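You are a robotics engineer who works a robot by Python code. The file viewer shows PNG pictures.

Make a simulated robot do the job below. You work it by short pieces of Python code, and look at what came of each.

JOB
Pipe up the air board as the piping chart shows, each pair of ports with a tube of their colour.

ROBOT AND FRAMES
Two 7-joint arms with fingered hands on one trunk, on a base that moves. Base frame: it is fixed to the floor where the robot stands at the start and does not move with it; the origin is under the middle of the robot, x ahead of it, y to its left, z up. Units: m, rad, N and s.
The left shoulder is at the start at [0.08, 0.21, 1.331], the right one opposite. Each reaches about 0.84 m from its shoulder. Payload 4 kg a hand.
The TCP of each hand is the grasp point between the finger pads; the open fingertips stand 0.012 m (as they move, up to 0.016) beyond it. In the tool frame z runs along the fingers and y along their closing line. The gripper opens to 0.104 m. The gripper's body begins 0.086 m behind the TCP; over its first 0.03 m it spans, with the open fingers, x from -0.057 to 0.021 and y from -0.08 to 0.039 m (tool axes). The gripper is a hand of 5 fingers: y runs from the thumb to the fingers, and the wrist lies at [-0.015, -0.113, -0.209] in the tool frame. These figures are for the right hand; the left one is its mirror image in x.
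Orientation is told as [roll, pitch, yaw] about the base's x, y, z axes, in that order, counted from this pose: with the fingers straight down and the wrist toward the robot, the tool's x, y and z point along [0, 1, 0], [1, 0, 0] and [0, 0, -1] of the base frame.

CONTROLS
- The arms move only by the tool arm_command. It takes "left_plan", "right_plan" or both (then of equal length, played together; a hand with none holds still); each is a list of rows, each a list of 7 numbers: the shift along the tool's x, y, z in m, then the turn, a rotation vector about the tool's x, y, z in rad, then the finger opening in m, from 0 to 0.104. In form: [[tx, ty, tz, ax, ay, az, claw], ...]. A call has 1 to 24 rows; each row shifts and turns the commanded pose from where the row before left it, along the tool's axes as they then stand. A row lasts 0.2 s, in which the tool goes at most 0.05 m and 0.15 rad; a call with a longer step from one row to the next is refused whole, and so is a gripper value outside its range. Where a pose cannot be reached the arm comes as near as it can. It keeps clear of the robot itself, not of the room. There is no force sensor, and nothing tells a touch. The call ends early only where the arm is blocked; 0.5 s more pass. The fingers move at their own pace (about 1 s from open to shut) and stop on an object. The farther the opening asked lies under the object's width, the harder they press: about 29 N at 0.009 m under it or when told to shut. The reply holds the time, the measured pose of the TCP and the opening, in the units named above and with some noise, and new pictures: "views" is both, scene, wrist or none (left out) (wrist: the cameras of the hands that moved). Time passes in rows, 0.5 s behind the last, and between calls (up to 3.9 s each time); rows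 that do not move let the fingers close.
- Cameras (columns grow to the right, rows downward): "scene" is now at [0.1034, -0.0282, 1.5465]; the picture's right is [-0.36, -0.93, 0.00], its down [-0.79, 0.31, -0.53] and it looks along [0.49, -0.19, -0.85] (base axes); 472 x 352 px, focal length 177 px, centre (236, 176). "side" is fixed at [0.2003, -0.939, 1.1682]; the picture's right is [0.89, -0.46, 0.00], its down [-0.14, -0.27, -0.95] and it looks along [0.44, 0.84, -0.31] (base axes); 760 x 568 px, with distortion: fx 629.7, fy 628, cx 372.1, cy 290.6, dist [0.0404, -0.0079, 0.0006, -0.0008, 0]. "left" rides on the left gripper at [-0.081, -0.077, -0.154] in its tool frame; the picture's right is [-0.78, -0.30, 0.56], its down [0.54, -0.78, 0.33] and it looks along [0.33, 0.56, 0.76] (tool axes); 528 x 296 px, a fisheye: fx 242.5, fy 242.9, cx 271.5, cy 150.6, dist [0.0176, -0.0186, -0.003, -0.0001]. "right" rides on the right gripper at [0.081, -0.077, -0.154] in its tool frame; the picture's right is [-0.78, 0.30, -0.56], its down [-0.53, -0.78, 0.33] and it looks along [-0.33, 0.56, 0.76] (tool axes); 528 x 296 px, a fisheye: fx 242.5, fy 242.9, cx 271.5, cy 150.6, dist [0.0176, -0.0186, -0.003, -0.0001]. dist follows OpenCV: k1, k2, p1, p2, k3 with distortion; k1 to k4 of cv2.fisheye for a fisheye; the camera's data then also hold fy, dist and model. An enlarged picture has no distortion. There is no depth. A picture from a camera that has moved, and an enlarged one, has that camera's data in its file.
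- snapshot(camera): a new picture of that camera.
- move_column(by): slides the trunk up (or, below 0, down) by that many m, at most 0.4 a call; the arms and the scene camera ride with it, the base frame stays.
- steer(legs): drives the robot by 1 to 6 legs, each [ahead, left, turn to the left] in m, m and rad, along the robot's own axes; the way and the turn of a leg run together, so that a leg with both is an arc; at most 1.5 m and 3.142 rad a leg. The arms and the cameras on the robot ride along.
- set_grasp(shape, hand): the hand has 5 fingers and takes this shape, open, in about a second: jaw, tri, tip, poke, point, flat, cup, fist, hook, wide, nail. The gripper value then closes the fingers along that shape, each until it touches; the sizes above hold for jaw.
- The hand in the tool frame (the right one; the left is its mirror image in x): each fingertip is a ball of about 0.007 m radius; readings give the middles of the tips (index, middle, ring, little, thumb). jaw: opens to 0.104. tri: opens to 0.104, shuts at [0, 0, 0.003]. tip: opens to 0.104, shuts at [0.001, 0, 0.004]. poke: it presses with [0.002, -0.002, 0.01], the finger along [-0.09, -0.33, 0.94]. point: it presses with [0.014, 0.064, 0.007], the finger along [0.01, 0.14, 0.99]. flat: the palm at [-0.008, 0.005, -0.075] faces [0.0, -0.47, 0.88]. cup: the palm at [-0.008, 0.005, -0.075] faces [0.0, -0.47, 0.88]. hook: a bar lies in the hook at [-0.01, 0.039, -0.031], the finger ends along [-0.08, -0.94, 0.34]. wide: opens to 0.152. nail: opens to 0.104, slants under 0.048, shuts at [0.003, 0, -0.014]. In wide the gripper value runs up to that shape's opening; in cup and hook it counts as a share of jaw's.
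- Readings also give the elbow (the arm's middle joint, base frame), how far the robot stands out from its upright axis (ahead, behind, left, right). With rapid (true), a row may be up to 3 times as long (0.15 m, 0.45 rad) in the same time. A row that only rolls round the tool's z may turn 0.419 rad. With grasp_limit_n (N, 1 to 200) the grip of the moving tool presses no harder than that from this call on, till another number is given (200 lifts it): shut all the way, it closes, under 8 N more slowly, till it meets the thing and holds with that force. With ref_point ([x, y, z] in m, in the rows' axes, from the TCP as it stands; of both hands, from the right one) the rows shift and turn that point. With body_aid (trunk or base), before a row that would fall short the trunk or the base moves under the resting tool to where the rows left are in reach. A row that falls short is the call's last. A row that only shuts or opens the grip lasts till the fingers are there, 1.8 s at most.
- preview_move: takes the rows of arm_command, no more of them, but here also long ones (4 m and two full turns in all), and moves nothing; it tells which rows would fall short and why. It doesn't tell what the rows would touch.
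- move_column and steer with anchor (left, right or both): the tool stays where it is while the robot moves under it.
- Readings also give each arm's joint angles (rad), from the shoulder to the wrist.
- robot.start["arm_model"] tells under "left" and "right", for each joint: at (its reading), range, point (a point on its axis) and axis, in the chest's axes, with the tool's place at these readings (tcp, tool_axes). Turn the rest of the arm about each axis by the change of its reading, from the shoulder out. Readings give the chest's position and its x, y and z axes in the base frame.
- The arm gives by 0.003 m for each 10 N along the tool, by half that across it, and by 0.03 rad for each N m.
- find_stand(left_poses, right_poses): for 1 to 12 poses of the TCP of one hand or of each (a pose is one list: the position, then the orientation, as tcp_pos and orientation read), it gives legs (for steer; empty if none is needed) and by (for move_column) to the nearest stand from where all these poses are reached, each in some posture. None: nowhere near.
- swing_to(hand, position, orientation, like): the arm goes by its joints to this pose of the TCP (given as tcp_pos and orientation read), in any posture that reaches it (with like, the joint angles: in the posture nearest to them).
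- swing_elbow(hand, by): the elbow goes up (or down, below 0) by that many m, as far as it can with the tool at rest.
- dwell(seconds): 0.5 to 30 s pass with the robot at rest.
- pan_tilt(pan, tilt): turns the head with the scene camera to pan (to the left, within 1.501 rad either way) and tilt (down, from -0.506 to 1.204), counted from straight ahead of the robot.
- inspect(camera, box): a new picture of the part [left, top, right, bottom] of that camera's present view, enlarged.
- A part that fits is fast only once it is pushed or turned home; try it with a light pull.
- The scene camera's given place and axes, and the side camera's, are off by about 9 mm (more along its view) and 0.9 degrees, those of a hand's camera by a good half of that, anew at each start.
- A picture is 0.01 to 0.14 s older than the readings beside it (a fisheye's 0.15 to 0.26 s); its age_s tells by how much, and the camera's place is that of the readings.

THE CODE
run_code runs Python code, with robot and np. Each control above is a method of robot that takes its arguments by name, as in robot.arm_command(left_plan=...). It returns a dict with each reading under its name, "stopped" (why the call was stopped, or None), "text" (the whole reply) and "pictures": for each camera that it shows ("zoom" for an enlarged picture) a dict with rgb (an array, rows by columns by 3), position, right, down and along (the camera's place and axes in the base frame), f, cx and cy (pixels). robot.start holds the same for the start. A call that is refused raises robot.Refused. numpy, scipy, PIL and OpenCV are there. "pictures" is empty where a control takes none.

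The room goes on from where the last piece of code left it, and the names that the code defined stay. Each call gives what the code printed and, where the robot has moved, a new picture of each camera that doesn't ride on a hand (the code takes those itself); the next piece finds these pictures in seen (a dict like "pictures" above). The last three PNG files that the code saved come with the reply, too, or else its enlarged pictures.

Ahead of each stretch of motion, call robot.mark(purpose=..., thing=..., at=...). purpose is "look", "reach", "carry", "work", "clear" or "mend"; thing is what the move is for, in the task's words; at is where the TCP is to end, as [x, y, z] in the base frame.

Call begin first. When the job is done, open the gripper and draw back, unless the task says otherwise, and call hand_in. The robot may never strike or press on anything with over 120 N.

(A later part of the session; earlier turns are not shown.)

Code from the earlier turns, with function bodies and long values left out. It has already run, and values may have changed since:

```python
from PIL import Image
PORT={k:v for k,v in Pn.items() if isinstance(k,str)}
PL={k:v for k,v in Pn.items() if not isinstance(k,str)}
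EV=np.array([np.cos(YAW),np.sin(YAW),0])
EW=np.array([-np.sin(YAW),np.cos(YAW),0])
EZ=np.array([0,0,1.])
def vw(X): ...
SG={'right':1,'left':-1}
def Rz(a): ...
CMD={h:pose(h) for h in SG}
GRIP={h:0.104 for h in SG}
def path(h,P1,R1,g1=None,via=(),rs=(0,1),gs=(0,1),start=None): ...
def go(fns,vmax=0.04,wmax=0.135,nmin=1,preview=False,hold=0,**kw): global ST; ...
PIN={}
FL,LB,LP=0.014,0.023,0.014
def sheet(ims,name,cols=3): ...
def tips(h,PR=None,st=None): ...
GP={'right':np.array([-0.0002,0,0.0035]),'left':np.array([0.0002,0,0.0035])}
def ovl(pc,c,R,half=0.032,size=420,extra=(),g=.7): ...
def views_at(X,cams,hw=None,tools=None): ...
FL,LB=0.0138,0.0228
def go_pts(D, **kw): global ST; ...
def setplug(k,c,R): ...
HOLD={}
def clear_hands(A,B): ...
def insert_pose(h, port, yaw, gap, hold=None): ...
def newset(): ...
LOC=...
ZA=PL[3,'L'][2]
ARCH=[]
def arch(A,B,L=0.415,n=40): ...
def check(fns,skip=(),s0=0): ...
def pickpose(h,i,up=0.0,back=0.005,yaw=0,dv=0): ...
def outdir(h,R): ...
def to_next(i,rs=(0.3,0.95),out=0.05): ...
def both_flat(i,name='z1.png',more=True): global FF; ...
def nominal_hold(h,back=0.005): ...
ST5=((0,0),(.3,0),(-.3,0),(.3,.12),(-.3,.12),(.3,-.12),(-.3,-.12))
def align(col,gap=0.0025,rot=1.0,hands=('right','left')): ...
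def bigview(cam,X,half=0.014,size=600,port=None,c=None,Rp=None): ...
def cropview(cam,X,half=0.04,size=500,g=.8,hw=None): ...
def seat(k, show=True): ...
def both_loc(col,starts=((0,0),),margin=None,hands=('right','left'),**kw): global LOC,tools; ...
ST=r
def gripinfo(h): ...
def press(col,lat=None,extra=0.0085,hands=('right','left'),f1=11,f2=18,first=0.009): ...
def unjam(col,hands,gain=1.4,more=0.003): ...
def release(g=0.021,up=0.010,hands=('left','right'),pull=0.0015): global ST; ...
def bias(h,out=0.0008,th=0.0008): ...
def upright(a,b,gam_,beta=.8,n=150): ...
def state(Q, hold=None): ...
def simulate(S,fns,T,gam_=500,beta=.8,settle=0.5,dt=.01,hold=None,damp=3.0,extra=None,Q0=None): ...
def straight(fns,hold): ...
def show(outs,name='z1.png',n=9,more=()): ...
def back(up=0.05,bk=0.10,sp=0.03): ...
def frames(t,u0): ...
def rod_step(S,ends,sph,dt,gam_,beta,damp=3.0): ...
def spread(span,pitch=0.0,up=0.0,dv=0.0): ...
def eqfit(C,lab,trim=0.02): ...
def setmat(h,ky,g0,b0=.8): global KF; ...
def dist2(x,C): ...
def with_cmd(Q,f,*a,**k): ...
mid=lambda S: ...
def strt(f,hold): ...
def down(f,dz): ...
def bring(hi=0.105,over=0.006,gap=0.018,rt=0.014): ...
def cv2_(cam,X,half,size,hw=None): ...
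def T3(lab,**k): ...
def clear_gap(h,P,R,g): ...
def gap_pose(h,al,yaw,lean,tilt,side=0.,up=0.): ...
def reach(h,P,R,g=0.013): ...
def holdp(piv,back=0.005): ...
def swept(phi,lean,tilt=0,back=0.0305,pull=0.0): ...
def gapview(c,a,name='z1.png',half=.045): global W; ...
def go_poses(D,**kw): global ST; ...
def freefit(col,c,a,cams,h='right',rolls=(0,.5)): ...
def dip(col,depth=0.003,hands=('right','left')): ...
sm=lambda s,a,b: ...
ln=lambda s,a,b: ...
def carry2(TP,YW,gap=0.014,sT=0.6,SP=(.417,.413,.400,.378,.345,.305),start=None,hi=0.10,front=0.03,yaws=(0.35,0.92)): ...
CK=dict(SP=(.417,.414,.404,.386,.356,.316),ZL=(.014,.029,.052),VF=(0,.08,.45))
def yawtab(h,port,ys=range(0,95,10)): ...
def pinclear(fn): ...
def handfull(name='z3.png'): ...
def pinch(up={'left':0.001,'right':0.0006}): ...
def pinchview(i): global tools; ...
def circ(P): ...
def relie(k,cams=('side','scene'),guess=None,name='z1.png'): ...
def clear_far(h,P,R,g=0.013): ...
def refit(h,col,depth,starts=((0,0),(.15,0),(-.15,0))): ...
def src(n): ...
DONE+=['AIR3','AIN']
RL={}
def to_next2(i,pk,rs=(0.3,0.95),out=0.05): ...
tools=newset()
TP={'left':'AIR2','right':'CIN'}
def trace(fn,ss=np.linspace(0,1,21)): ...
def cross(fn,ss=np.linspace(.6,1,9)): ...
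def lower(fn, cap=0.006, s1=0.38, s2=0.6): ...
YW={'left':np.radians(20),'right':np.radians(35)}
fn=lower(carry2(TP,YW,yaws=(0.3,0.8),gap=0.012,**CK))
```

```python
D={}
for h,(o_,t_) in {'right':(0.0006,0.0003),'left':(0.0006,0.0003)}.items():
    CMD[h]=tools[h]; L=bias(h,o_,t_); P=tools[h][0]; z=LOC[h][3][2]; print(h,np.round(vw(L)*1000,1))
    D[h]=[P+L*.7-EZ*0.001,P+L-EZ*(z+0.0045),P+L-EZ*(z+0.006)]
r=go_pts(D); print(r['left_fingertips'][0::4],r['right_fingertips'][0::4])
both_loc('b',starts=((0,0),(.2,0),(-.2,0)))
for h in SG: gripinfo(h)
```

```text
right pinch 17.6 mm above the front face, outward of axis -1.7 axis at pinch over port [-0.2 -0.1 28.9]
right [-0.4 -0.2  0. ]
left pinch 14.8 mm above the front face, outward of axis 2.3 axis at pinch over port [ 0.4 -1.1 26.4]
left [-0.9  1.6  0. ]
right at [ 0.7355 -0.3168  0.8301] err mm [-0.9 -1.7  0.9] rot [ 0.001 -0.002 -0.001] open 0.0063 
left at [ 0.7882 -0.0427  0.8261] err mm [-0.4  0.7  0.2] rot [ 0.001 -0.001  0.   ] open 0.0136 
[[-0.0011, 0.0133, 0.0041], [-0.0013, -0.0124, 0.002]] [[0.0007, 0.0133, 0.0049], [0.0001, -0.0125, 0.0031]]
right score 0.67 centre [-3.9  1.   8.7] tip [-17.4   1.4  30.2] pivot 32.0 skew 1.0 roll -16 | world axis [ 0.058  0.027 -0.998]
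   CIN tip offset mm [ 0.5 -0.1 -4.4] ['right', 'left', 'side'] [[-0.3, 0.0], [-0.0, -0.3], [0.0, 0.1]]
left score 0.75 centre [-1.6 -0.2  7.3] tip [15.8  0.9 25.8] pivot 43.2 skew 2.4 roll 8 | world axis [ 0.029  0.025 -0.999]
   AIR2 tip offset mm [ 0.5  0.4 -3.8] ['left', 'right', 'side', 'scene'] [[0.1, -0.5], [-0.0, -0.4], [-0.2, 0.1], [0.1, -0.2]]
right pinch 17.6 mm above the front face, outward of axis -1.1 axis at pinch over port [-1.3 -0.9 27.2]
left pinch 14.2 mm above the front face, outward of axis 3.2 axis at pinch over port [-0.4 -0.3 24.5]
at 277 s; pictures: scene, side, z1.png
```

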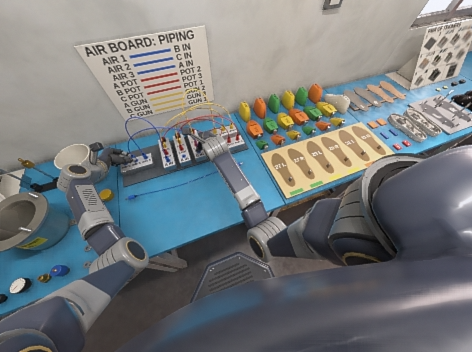

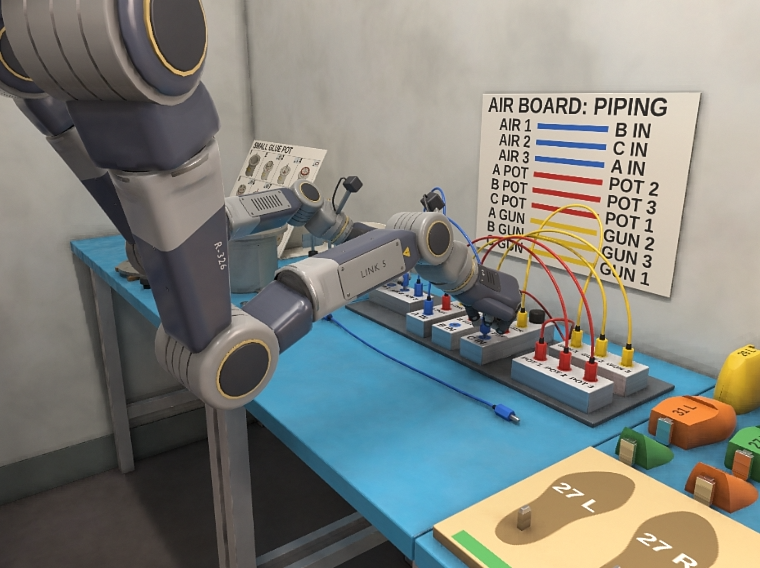

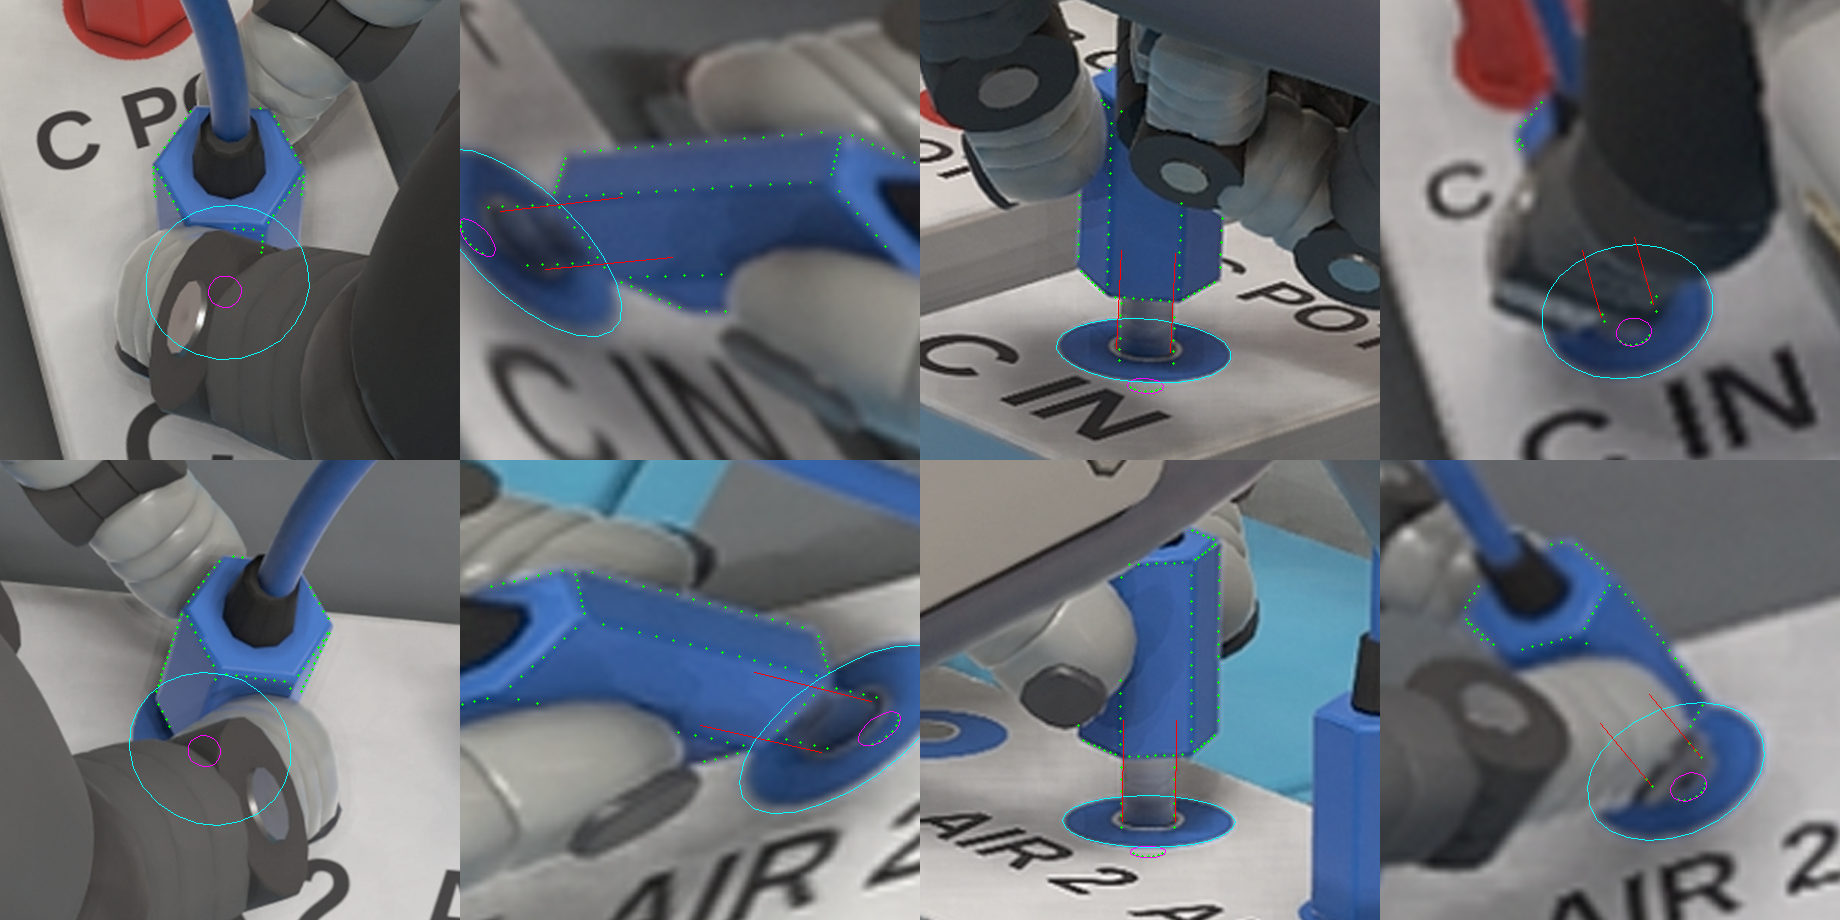

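```python
h='left'; P,R=tools[h]; CMD[h]=(P,R); o=outdir(h,R); c,Rq=LOC[h][0],LOC[h][1]
T=tips(h,tools[h]); m=(T[0]+T[4])/2; print('pinch over port',np.round(vw(m-PORT[TP[h]])*1000,1))
tgt=PORT[TP[h]]+EZ*(LP-0.0038+0.0162)-o*0.0008; d=tgt-(P+R@GP[h]); print('shift',np.round(vw(d)*1000,1),'GRIP',GRIP)
robot.mark(purpose='mend',thing='grip on the AIR 2 plug',at=[float(x) for x in P+d])
go_poses({h:[(P+EZ*0.0008,R,0.0),(P+EZ*0.0008,R,0.022),(P+d,R,0.022),(P+d,R,0.022),(P+d,R,0.0)]},grasp_limit_n=6)
print(ST['left_fingertips'][0::4])
tools=newset(); HOLD[h]=(tools[h][1].T@(c-tools[h][0]),tools[h][1].T@Rq)
both_loc('b',starts=((0,0),(.2,0),(-.2,0)))
for h in SG: gripinfo(h)
```

```text
pinch over port [-0.7  2.9 24.5]
shift [ 1.7 -4.2  3.1] GRIP {'right': np.float64(0.0), 'left': np.float64(0.0)}
left at [ 0.7905 -0.0463  0.8272] err [ 0.1  1.2 -2.2] 0.0126 
[[-0.0011, 0.0133, 0.0041], [-0.0007, -0.0126, 0.0028]]
right score 0.67 centre [-3.8  0.5  8.7] tip [-17.1   1.1  30.3] pivot 31.7 skew 1.3 roll -16 | world axis [ 0.065  0.03  -0.997]
   CIN tip offset mm [ 0.7  0.  -4.6] ['right', 'left', 'side'] [[0.0, -0.4], [0.1, -0.5], [-0.1, 0.1]]
left score 0.76 centre [ 0.3 -1.6  6.6] tip [18.8 -0.3 23.9] pivot 46.8 skew 2.9 roll 8 | world axis [ 0.015  0.088 -0.996]
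   AIR2 tip offset mm [ 0.5  0.2 -3.3] ['left', 'right', 'side', 'scene'] [[0.1, 0.1], [0.3, -0.2], [-0.1, 0.0], [-0.1, -0.2]]
right pinch 17.5 mm above the front face, outward of axis -1.1 axis at pinch over port [-1.4 -0.9 26.8]
left pinch 14.3 mm above the front face, outward of axis 1.5 axis at pinch over port [ 0.1 -2.2 24.9]
at 280 s; pictures: scene, side, z1.png
```

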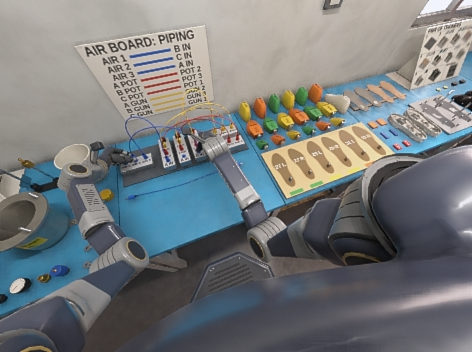

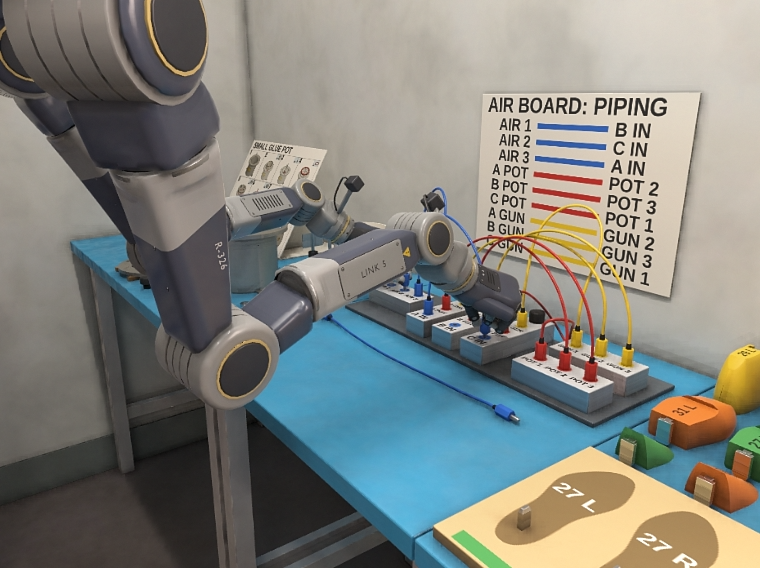

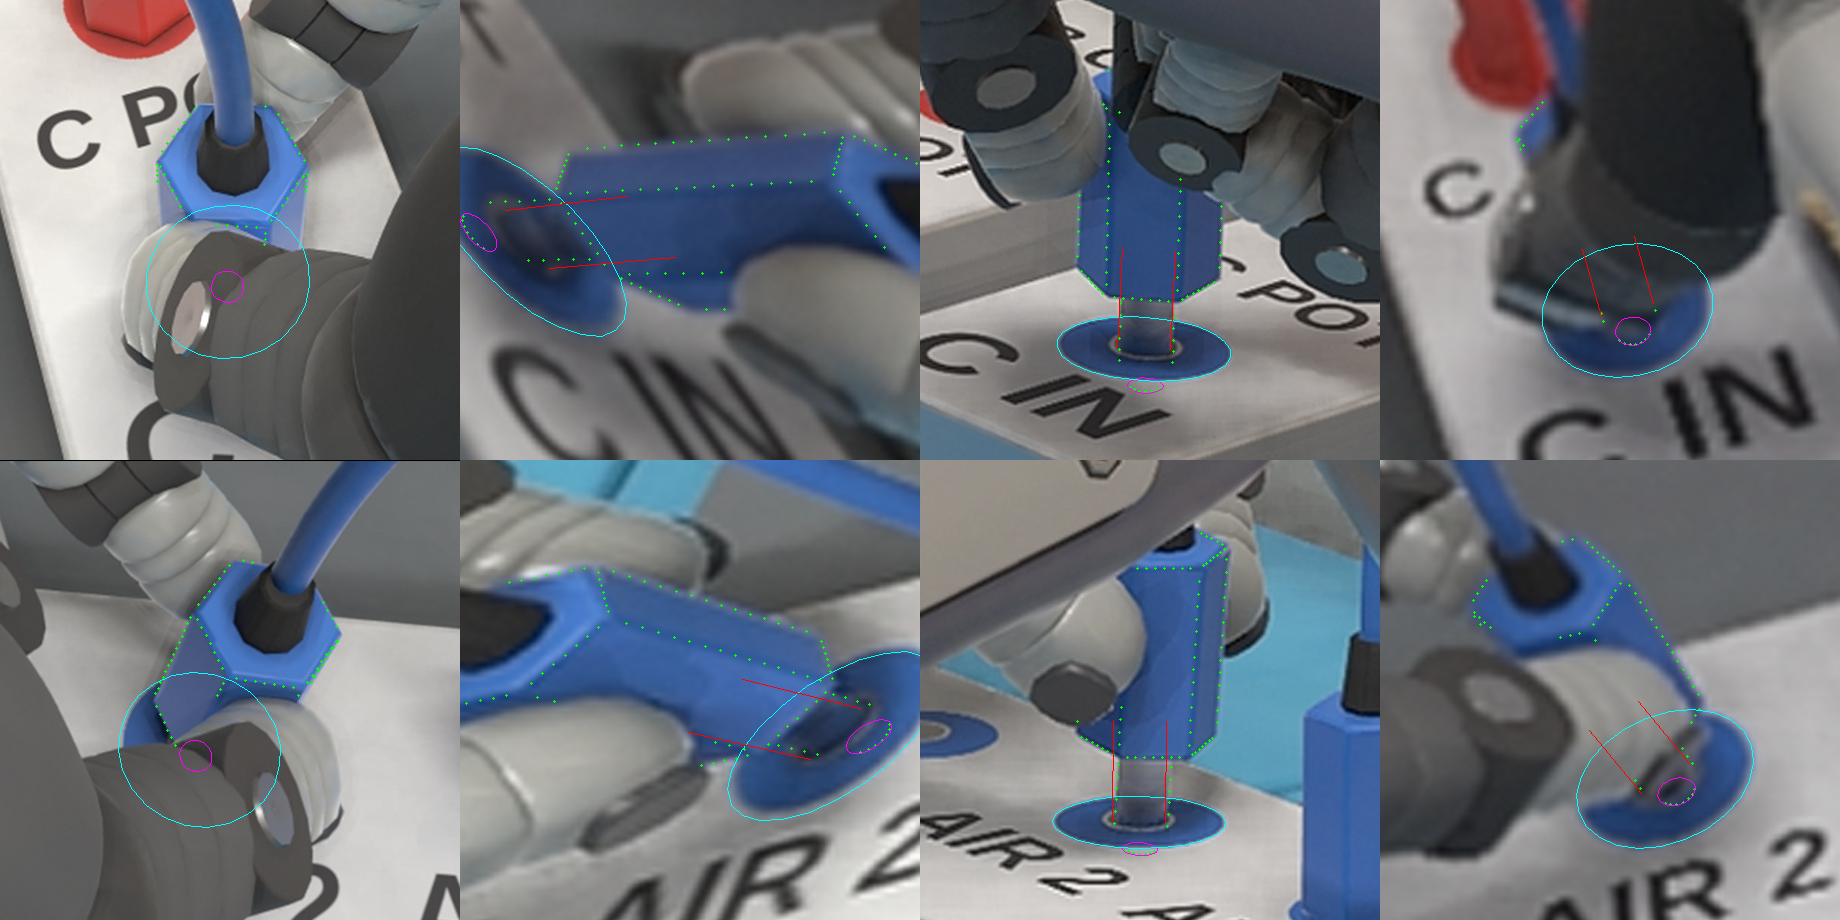

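```python
robot.mark(purpose='work',thing='blue tube plugs into AIR 2 and C IN',at=[float(x) for x in tools['right'][0]-EZ*0.009])
lat={'left':bias('left',0.0014,0.0007),'right':bias('right',0.0016,0.0006)}; print({h:np.round(vw(l)*1000,1) for h,l in lat.items()})
press('b',lat=lat,extra=0.009)
for h in SG: gripinfo(h)
```

```text
left pinch 14.3 mm above the front face, outward of axis 1.5 axis at pinch over port [ 0.1 -2.2 24.9]
right pinch 17.5 mm above the front face, outward of axis -1.1 axis at pinch over port [-1.4 -0.9 26.8]
{'left': array([-1.2,  3.3,  0. ]), 'right': array([-0.1, -0. ,  0. ])}
right at [ 0.736  -0.3158  0.8261] err mm [-0.3 -0.8  5.9] rot [ 0.002 -0.008 -0.002] open 0.0056 
left at [ 0.789  -0.0439  0.822 ] err mm [-0.3  0.3  1.6] rot [-0.002 -0.007  0.003] open 0.0109 
right at [ 0.7366 -0.3157  0.8188] err mm [ 0.3 -0.7  7. ] rot [ 0.008 -0.011  0.   ] open 0.0061 
left at [ 0.7886 -0.0447  0.8163] err mm [-0.6 -0.5  5.6] rot [-0.003 -0.012  0.003] open 0.011 
[[-0.0026, 0.0114, 0.004], [-0.0023, -0.0113, 0.0021]] [[0.0037, 0.0119, 0.0051], [0.0003, -0.0114, 0.0033]]
right tips over port [array([11., -3., 17.]), array([-10.3,   7.3,  16.1])]
left tips over port [array([11.3,  3.8, 15.7]), array([-10.5,  -2.6,  16.9])]
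right score 0.59 centre [-3.1  1.   7.4] tip [-18.1   1.1  27.9] pivot 36.3 skew 0.2 roll -16 | world axis [ 0.012 -0.02  -1.   ]
   CIN tip offset mm [  0.   -0.7 -14.5] ['right', 'left', 'side'] [[-0.5, -1.0], [0.5, -1.1], [-0.1, 0.2]]
left score 0.76 centre [-3.4 -0.7  4. ] tip [14.6 -0.5 22. ] pivot 44.9 skew 0.4 roll 15 | world axis [-0.004  0.036 -0.999]
   AIR2 tip offset mm [ 0.1  0.1 -9.1] ['left', 'right', 'side', 'scene'] [[0.6, -0.2], [-0.2, -0.3], [-0.0, 0.1], [-0.1, -0.0]]
right pinch 17.0 mm above the front face, outward of axis -2.2 axis at pinch over port [-0.3 -0.1 16.6]
left pinch 11.4 mm above the front face, outward of axis 1.3 axis at pinch over port [ 0.2 -0.8 16.3]
at 283 s; pictures: scene, side, z1.png
```

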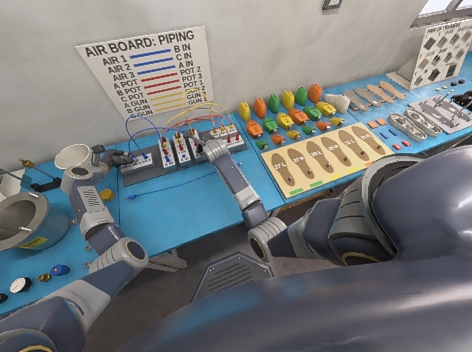

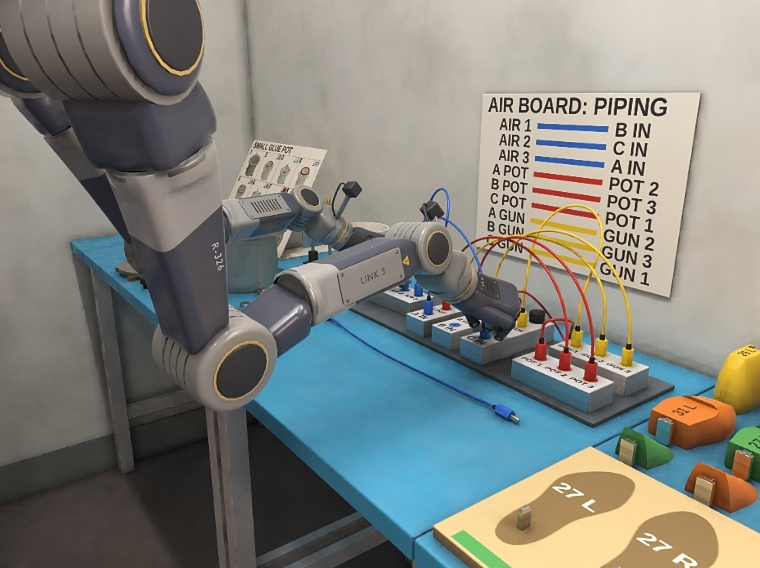

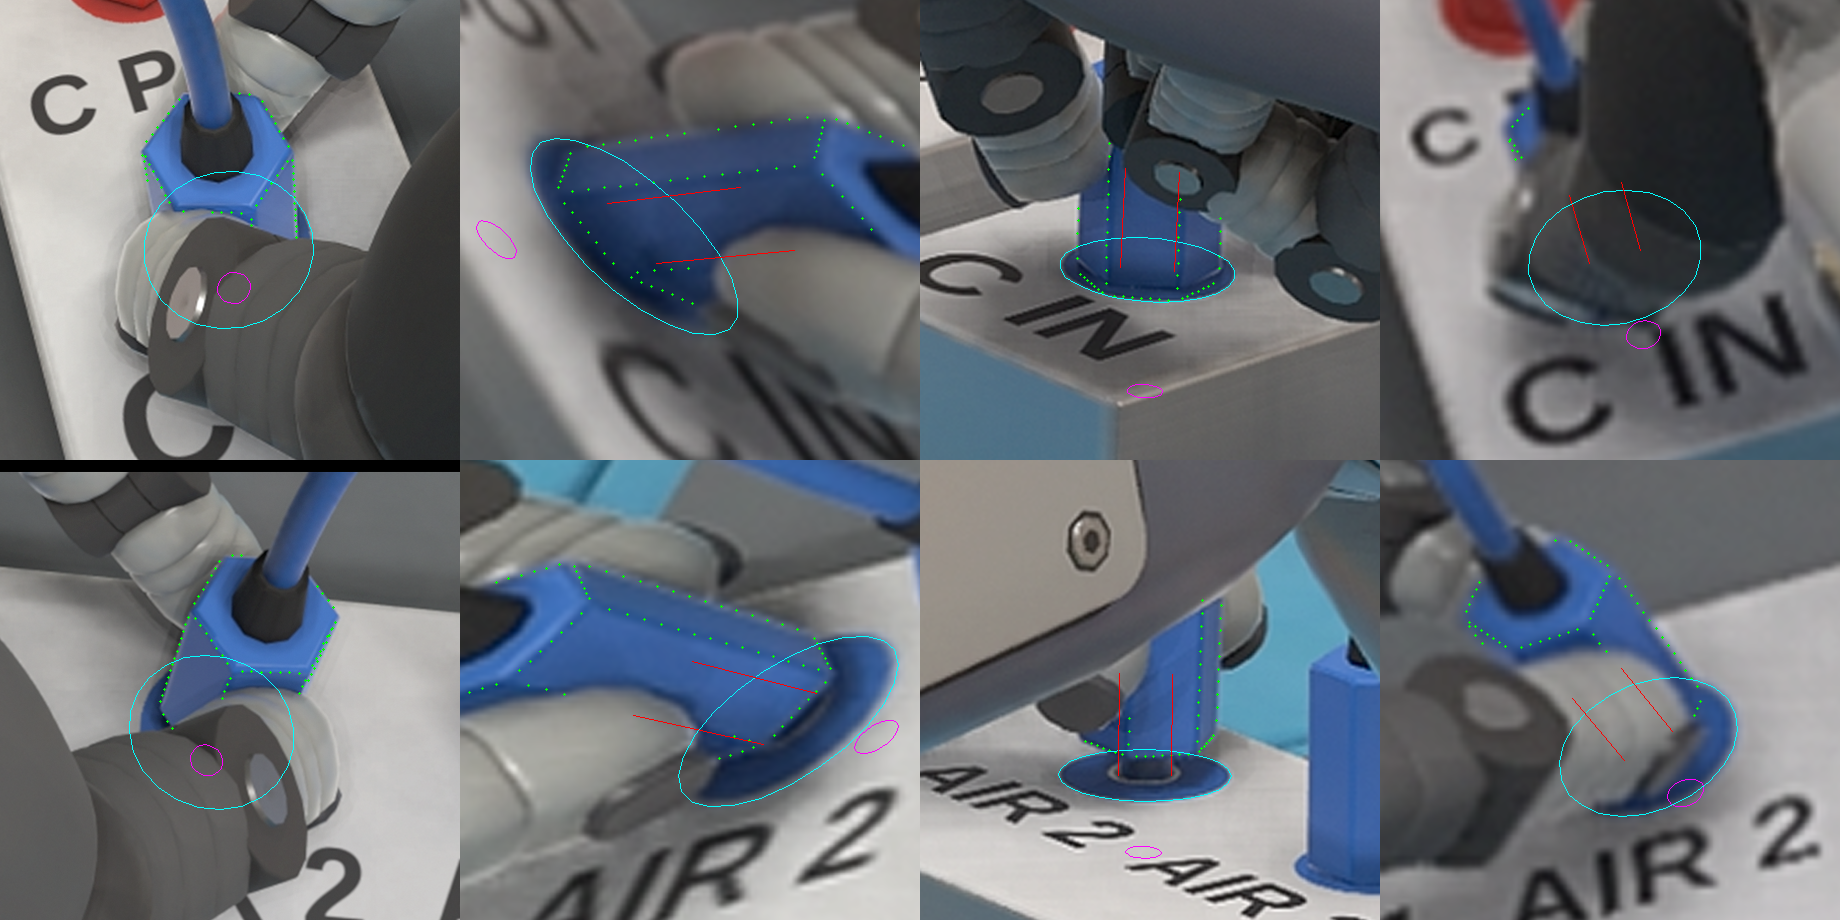

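```python
unjam('b',('left',),gain=1.6,more=0.004); gripinfo('left')
```

```text
left shift [-0.2  1.6 -0. ] rest 3.9
left at [ 0.7901 -0.0416  0.8129] err mm [1.  1.  7.2] rot [-0.003 -0.01   0.001] open 0.011 
[[-0.0026, 0.0114, 0.004], [-0.0031, -0.0118, 0.002]] [[0.0037, 0.0119, 0.0051], [0.0003, -0.0114, 0.0033]]
left tips over port [array([11.5,  6.1, 12.1]), array([-10.6,  -0.9,  13.9])]
left score 0.68 centre [-4.  -0.7  5.3] tip [13.5 -1.1 23.7] pivot 43.5 skew -0.8 roll 17 | world axis [-0.015  0.007 -1.   ]
   AIR2 tip offset mm [  0.4   0.4 -13.3] ['left', 'right', 'side', 'scene'] [[0.3, -0.5], [-0.3, -0.4], [-0.1, 0.1], [0.1, -0.0]]
left pinch 12.3 mm above the front face, outward of axis 2.4 axis at pinch over port [ 0.8  0.2 12.9]
at 284 s; pictures: scene, side, z1.png
```

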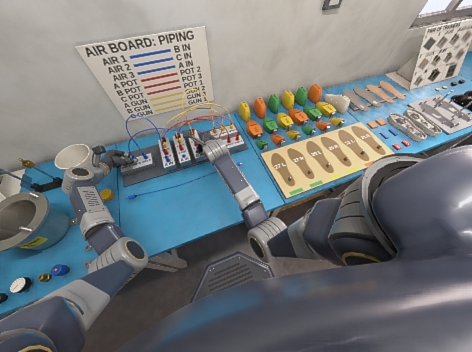

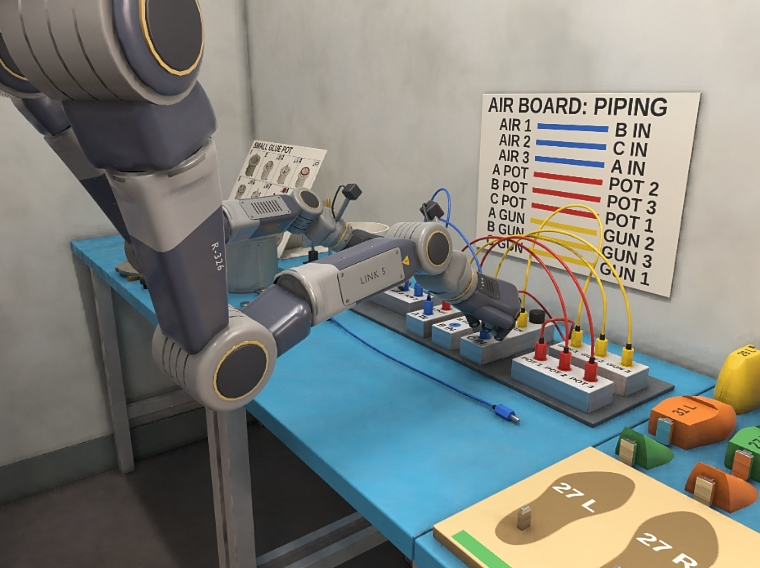

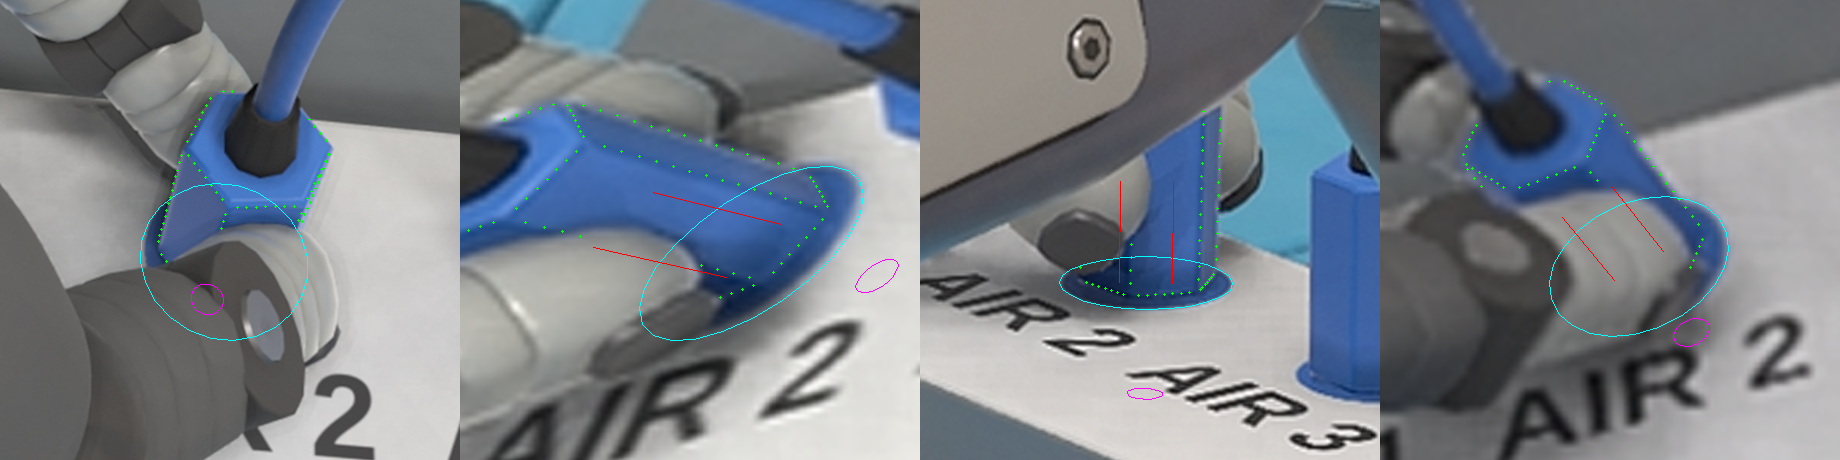

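```python
robot.mark(purpose='clear',thing='blue tube AIR 2 - C IN',at=[float(x) for x in tools['right'][0]+EZ*0.011])
release()
DONE+=['AIR2','CIN']; ARCH.append(arch(PORT['AIR2'],PORT['CIN']))
tools=newset()
q=cropview('scene',PL[1,'L'],.05,600); q2=cropview('scene',PL[1,'R'],.05,600)
sheet([Image.fromarray(q['rgb']),Image.fromarray(q2['rgb']),bigview('side',PL[1,'L'],.04,600)],'z1.png',3)
sheet([seat('CIN'),seat('AIR2'),seat('AIN'),seat('AIR3')],'z2.png',4); handfull()
```

```text
left 0.0226 [array([14.8, 12.3, 20.5]), array([-19.5,   0.3,  22.4])] 
right 0.0218 [array([ 10.8, -12.4,  28.4]), array([-18.9,   6.6,  29.3])] 
CIN gap mm 0.6  fit 0.36
AIR2 gap mm 0.7  fit 0.12
AIN gap mm 0.9  fit 0.25
AIR3 gap mm 0.8  fit 0.20
at 286 s; pictures: scene, side, z1.png, z2.png, z3.png
```

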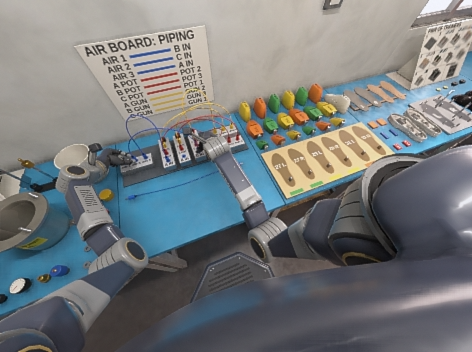

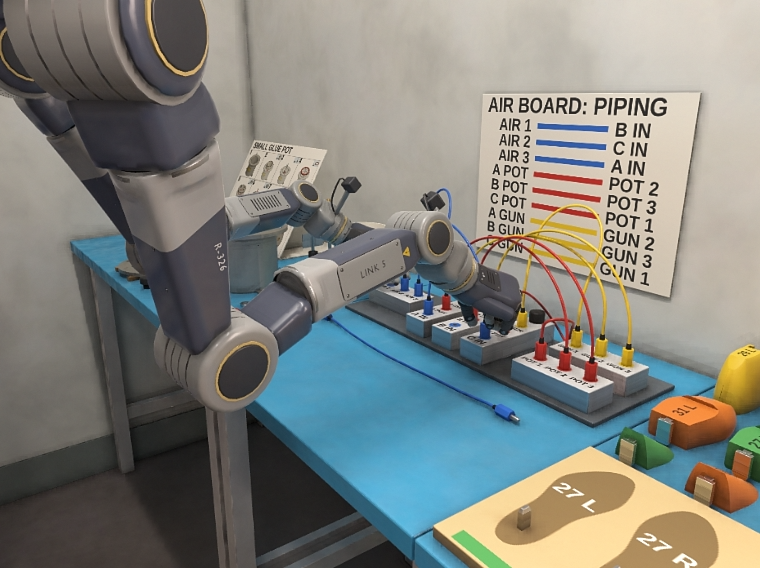

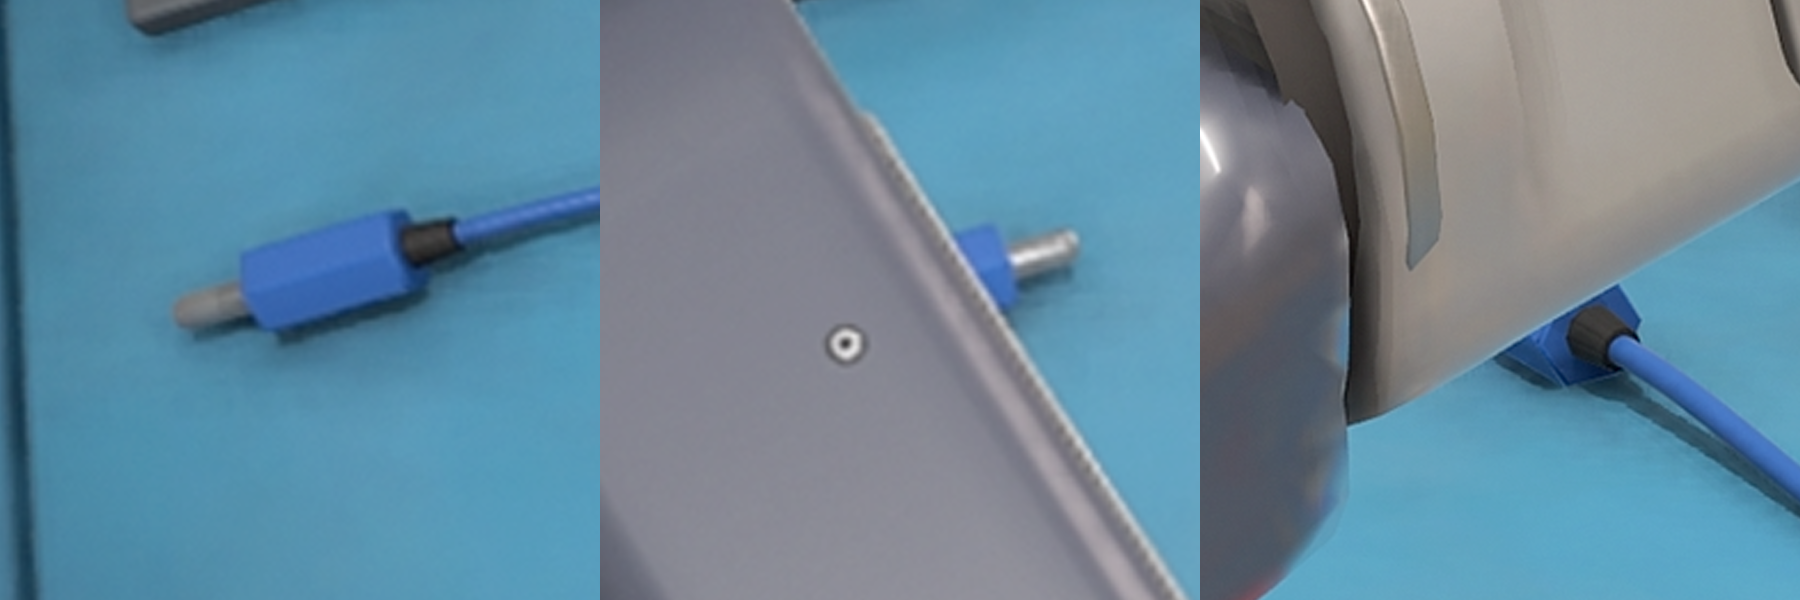

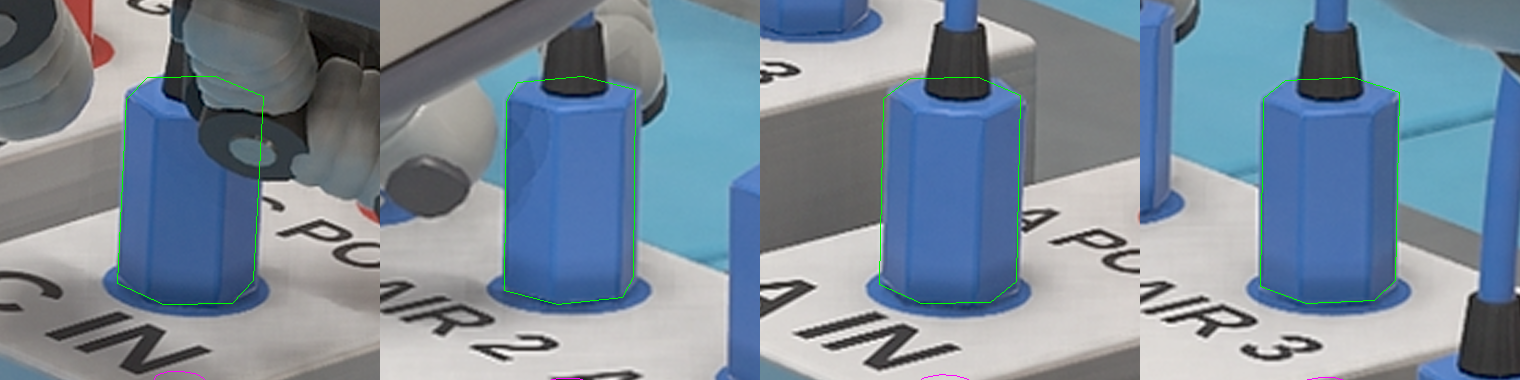

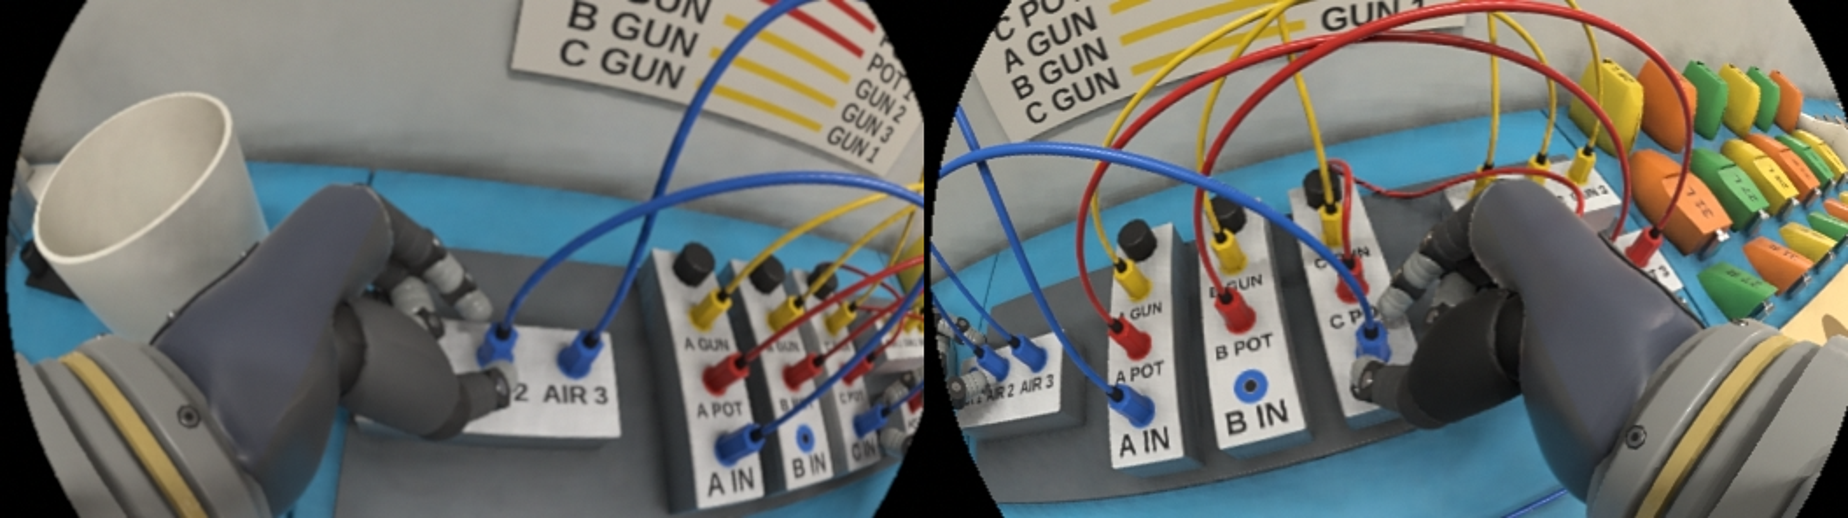

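```python
def on(q,p,z=ZA):
    d=q['along']+q['right']*(p[0]-q['cx'])/q['f']+q['down']*(p[1]-q['cy'])/q['f']; return q['position']+d*(z-q['position'][2])/d[2]
t_,b_=on(q,(175,314)),on(q,(461,232)); a=(t_-b_)/np.linalg.norm(t_-b_); g=(t_-a*(LB/2+LP),a); print(vw(g[0]),vw(a))
RL[1,'L']=relie((1,'L'),cams=('scene',),guess=g); RL[1,'R']=relie((1,'R'),cams=('side',))
sheet(RL[1,'L'][2]+RL[1,'R'][2]+[ovl(views_at(g[0],['side'])[0],*RL[1,'L'][:2],.03,400),ovl(views_at(PL[1,'R'],['scene'])[0],*RL[1,'R'][:2],.03,400)],'z1.png',4)
```

```text
[ 0.6403 -0.0034  0.7674] [0.0442 0.999  0.    ]
(1, 'L') at [ 0.6396 -0.0034  0.7674] moved [ 3.2 -5.7  0.1] yaw deg 13.1 q 0.66 pin [ 0.0169  0.9999 -0.0012]
(1, 'R') at [ 0.6309 -0.4586  0.7674] moved [ 0.5 -6.9  0.1] yaw deg -1.1 q 0.98 pin [-0.0231 -0.9997 -0.005 ]
at 286 s; pictures: z1.png
```

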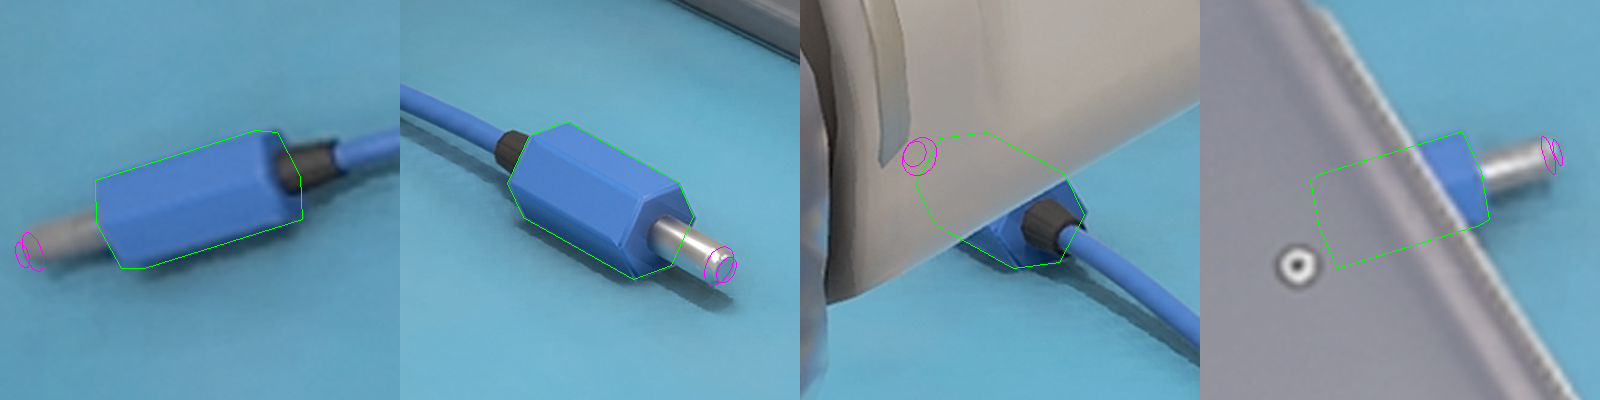

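```python
for k in [(1,'L'),(1,'R')]: setplug(k,*RL[k][:2])
PL[1,'L']=PL[1,'L']+EW*0.0004; PIN[1,'L']=Rz(-0.012)@PIN[1,'L']
fn=to_next(1); check(fn,skip=[(1,'L'),(1,'R')]); check(fn,skip=[(1,'L'),(1,'R')],s0=.1); go(fn,preview=True)
for h,p in [('left','AIR1'),('right','BIN')]: yawtab(h,p,range(25,95,10))
for y in (30,35,40,45,50): print(y,clear_far('left',*insert_pose('left','AIR1',np.radians(y),-0.013,nominal_hold('left'))))
for yl in (35,45):
    for yr in (45,55,65,75): print(yl,yr,clear_hands((*insert_pose('left','AIR1',np.radians(yl),-0.013,nominal_hold('left')),.02),(*insert_pose('right','BIN',np.radians(yr),-0.013,nominal_hold('right')),.02)))
```

```text
hands apart 0.005 s=0.95 {'right': '0.0022 CIN s=0.00 / 0.0070 arch7 s=0.00', 'left': '0.0020 AIR2 s=0.00 / 0.0161 arch7 s=0.03'}
hands apart 0.005 s=0.95 {'right': '0.0229 CIN s=0.10 / 0.0227 arch7 s=0.10', 'left': '0.0177 cup s=0.10 / 0.0218 arch7 s=0.10'}
17 rows: every row is in reach
left fingertips at the last pose, as now bent (base frame): [[0.652, 0.086, 0.788], [0.634, 0.047, 0.824], [0.631, 0.048, 0.844], [0.629, 0.05, 0.856], [0.615, 0.081, 0.789]]
right fingertips at the last pose, as now bent (base frame): [[0.706, -0.357, 0.786], [0.68, -0.323, 0.823], [0.678, -0.326, 0.842], [0.677, -0.328, 0.855], [0.67, -0.361, 0.788]]
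   left AIR1 25 0.0036 cup 0.0350 arch7
   left AIR1 35 0.0092 AIR 0.0325 arch7
   left AIR1 45 0.0092 AIR 0.0301 arch7
   left AIR1 55 0.0092 AIR 0.0259 arch7
   left AIR1 65 0.0092 AIR 0.0214 arch7
   left AIR1 75 0.0092 AIR 0.0170 arch7
   left AIR1 85 0.0085 AIR2 0.0084 arch6
   right BIN 25 0.0004 CIN -0.0046 arch7
   right BIN 35 0.0009 CIN -0.0054 arch7
   right BIN 45 0.0060 CIN 0.0001 arch7
   right BIN 55 0.0091 B 0.0075 arch7
   right BIN 65 0.0091 B 0.0152 arch7
   right BIN 75 0.0091 B 0.0188 arch7
   right BIN 85 0.0091 B 0.0210 arch6
30 (np.float64(0.01), np.float64(0.081))
35 (np.float64(0.017), np.float64(0.095))
40 (np.float64(0.024), np.float64(0.109))
45 (np.float64(0.031), np.float64(0.123))
50 (np.float64(0.035), np.float64(0.138))
35 45 0.13423946614518595
35 55 0.11936146016686992
35 65 0.1058913794704595
35 75 0.09471115098346689
45 45 0.12214165560198419
45 55 0.10698923596401137
45 65 0.09303877459915297
45 75 0.07363600461134914
at 286 s; pictures: scene, side
```

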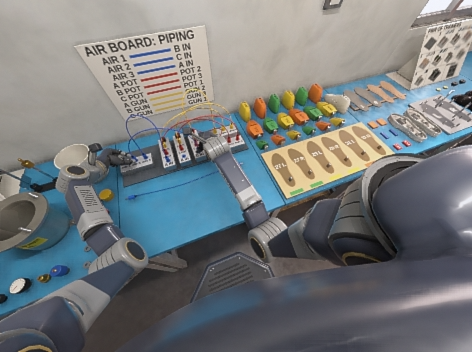

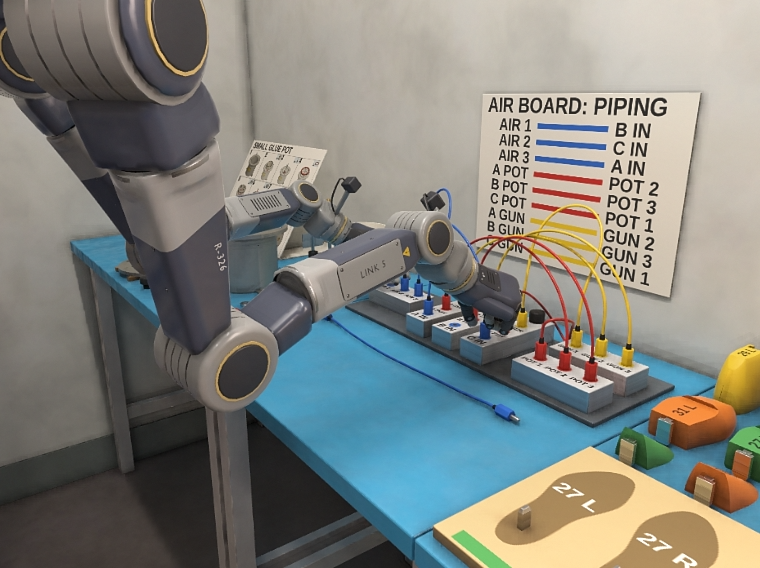

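```python
def to_next3(i,o_,rs=(0.3,0.95)):
    fn={}
    for h in SG:
        P0_,R0_=CMD[h]; P,R=pickpose(h,i,up=0.022); o=o_.get(h,outdir(h,R0_)*0.05)
        fn[h]=path(h,P,R,0.023,via=[P0_+o+EZ*0.04,P0_+o+EZ*0.06-EV*0.08,P+EZ*0.12+EV*0.02,P+EZ*0.06],rs=rs)
    return fn
fn=to_next3(1,{'left':outdir('left',CMD['left'][1])*0.04-EV*0.008})
print([round(float(clear_far('left',*fn['left'](s)[:2])[0]),3) for s in np.linspace(0,.4,17)])
check(fn,skip=[(1,'L'),(1,'R')]); check(fn,skip=[(1,'L'),(1,'R')],s0=.03)
if min(clear_far('left',*fn['left'](s)[:2])[0] for s in np.linspace(0,1,81))>0.014:
    robot.mark(purpose='reach',thing='last blue tube (both plugs)',at=[float(x) for x in pickpose('right',1)[0]])
    go(fn,hold=1); both_flat(1)
```

```text
[0.027, 0.024, 0.022, 0.022, 0.022, 0.023, 0.025, 0.027, 0.03, 0.034, 0.038, 0.042, 0.047, 0.053, 0.06, 0.067, 0.072]
hands apart 0.005 s=0.95 {'right': '0.0022 CIN s=0.00 / 0.0070 arch7 s=0.00', 'left': '0.0020 AIR2 s=0.00 / 0.0152 arch7 s=0.05'}
hands apart 0.005 s=0.95 {'right': '0.0079 CIN s=0.03 / 0.0101 arch7 s=0.03', 'left': '0.0052 AIR2 s=0.03 / 0.0152 arch7 s=0.05'}
right 18 rows; at [ 0.6295 -0.4503  0.7899] err mm [-1.6  0.3 -1.3] rot [-0.     0.002 -0.001] open 0.0218 q [-0.627, 0.314, 0.148, 1.204, -1.141, -1.337, 0.34]
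left 18 rows; at [ 0.6395 -0.0106  0.7909] err mm [ 0.1  0.3 -0.3] rot [ 0.006  0.004 -0.002] open 0.0236 q [-0.187, 0.22, -0.213, 1.323, -1.035, -1.222, 0.248]
(1, 'R') n 66 q 0.68 moved mm [ 0.1 -0.  -3.3] yaw -0.005 | index [17.6  5.9 23.6] thumb [-20.5   6.4  23.2]
(1, 'L') n 66 q 0.82 moved mm [ 1.9 -0.1 -3.7] yaw -0.005 | index [15.1 -5.1 24.7] thumb [-21.3  -5.5  25.1]
at 290 s; pictures: scene, side, z1.png
```

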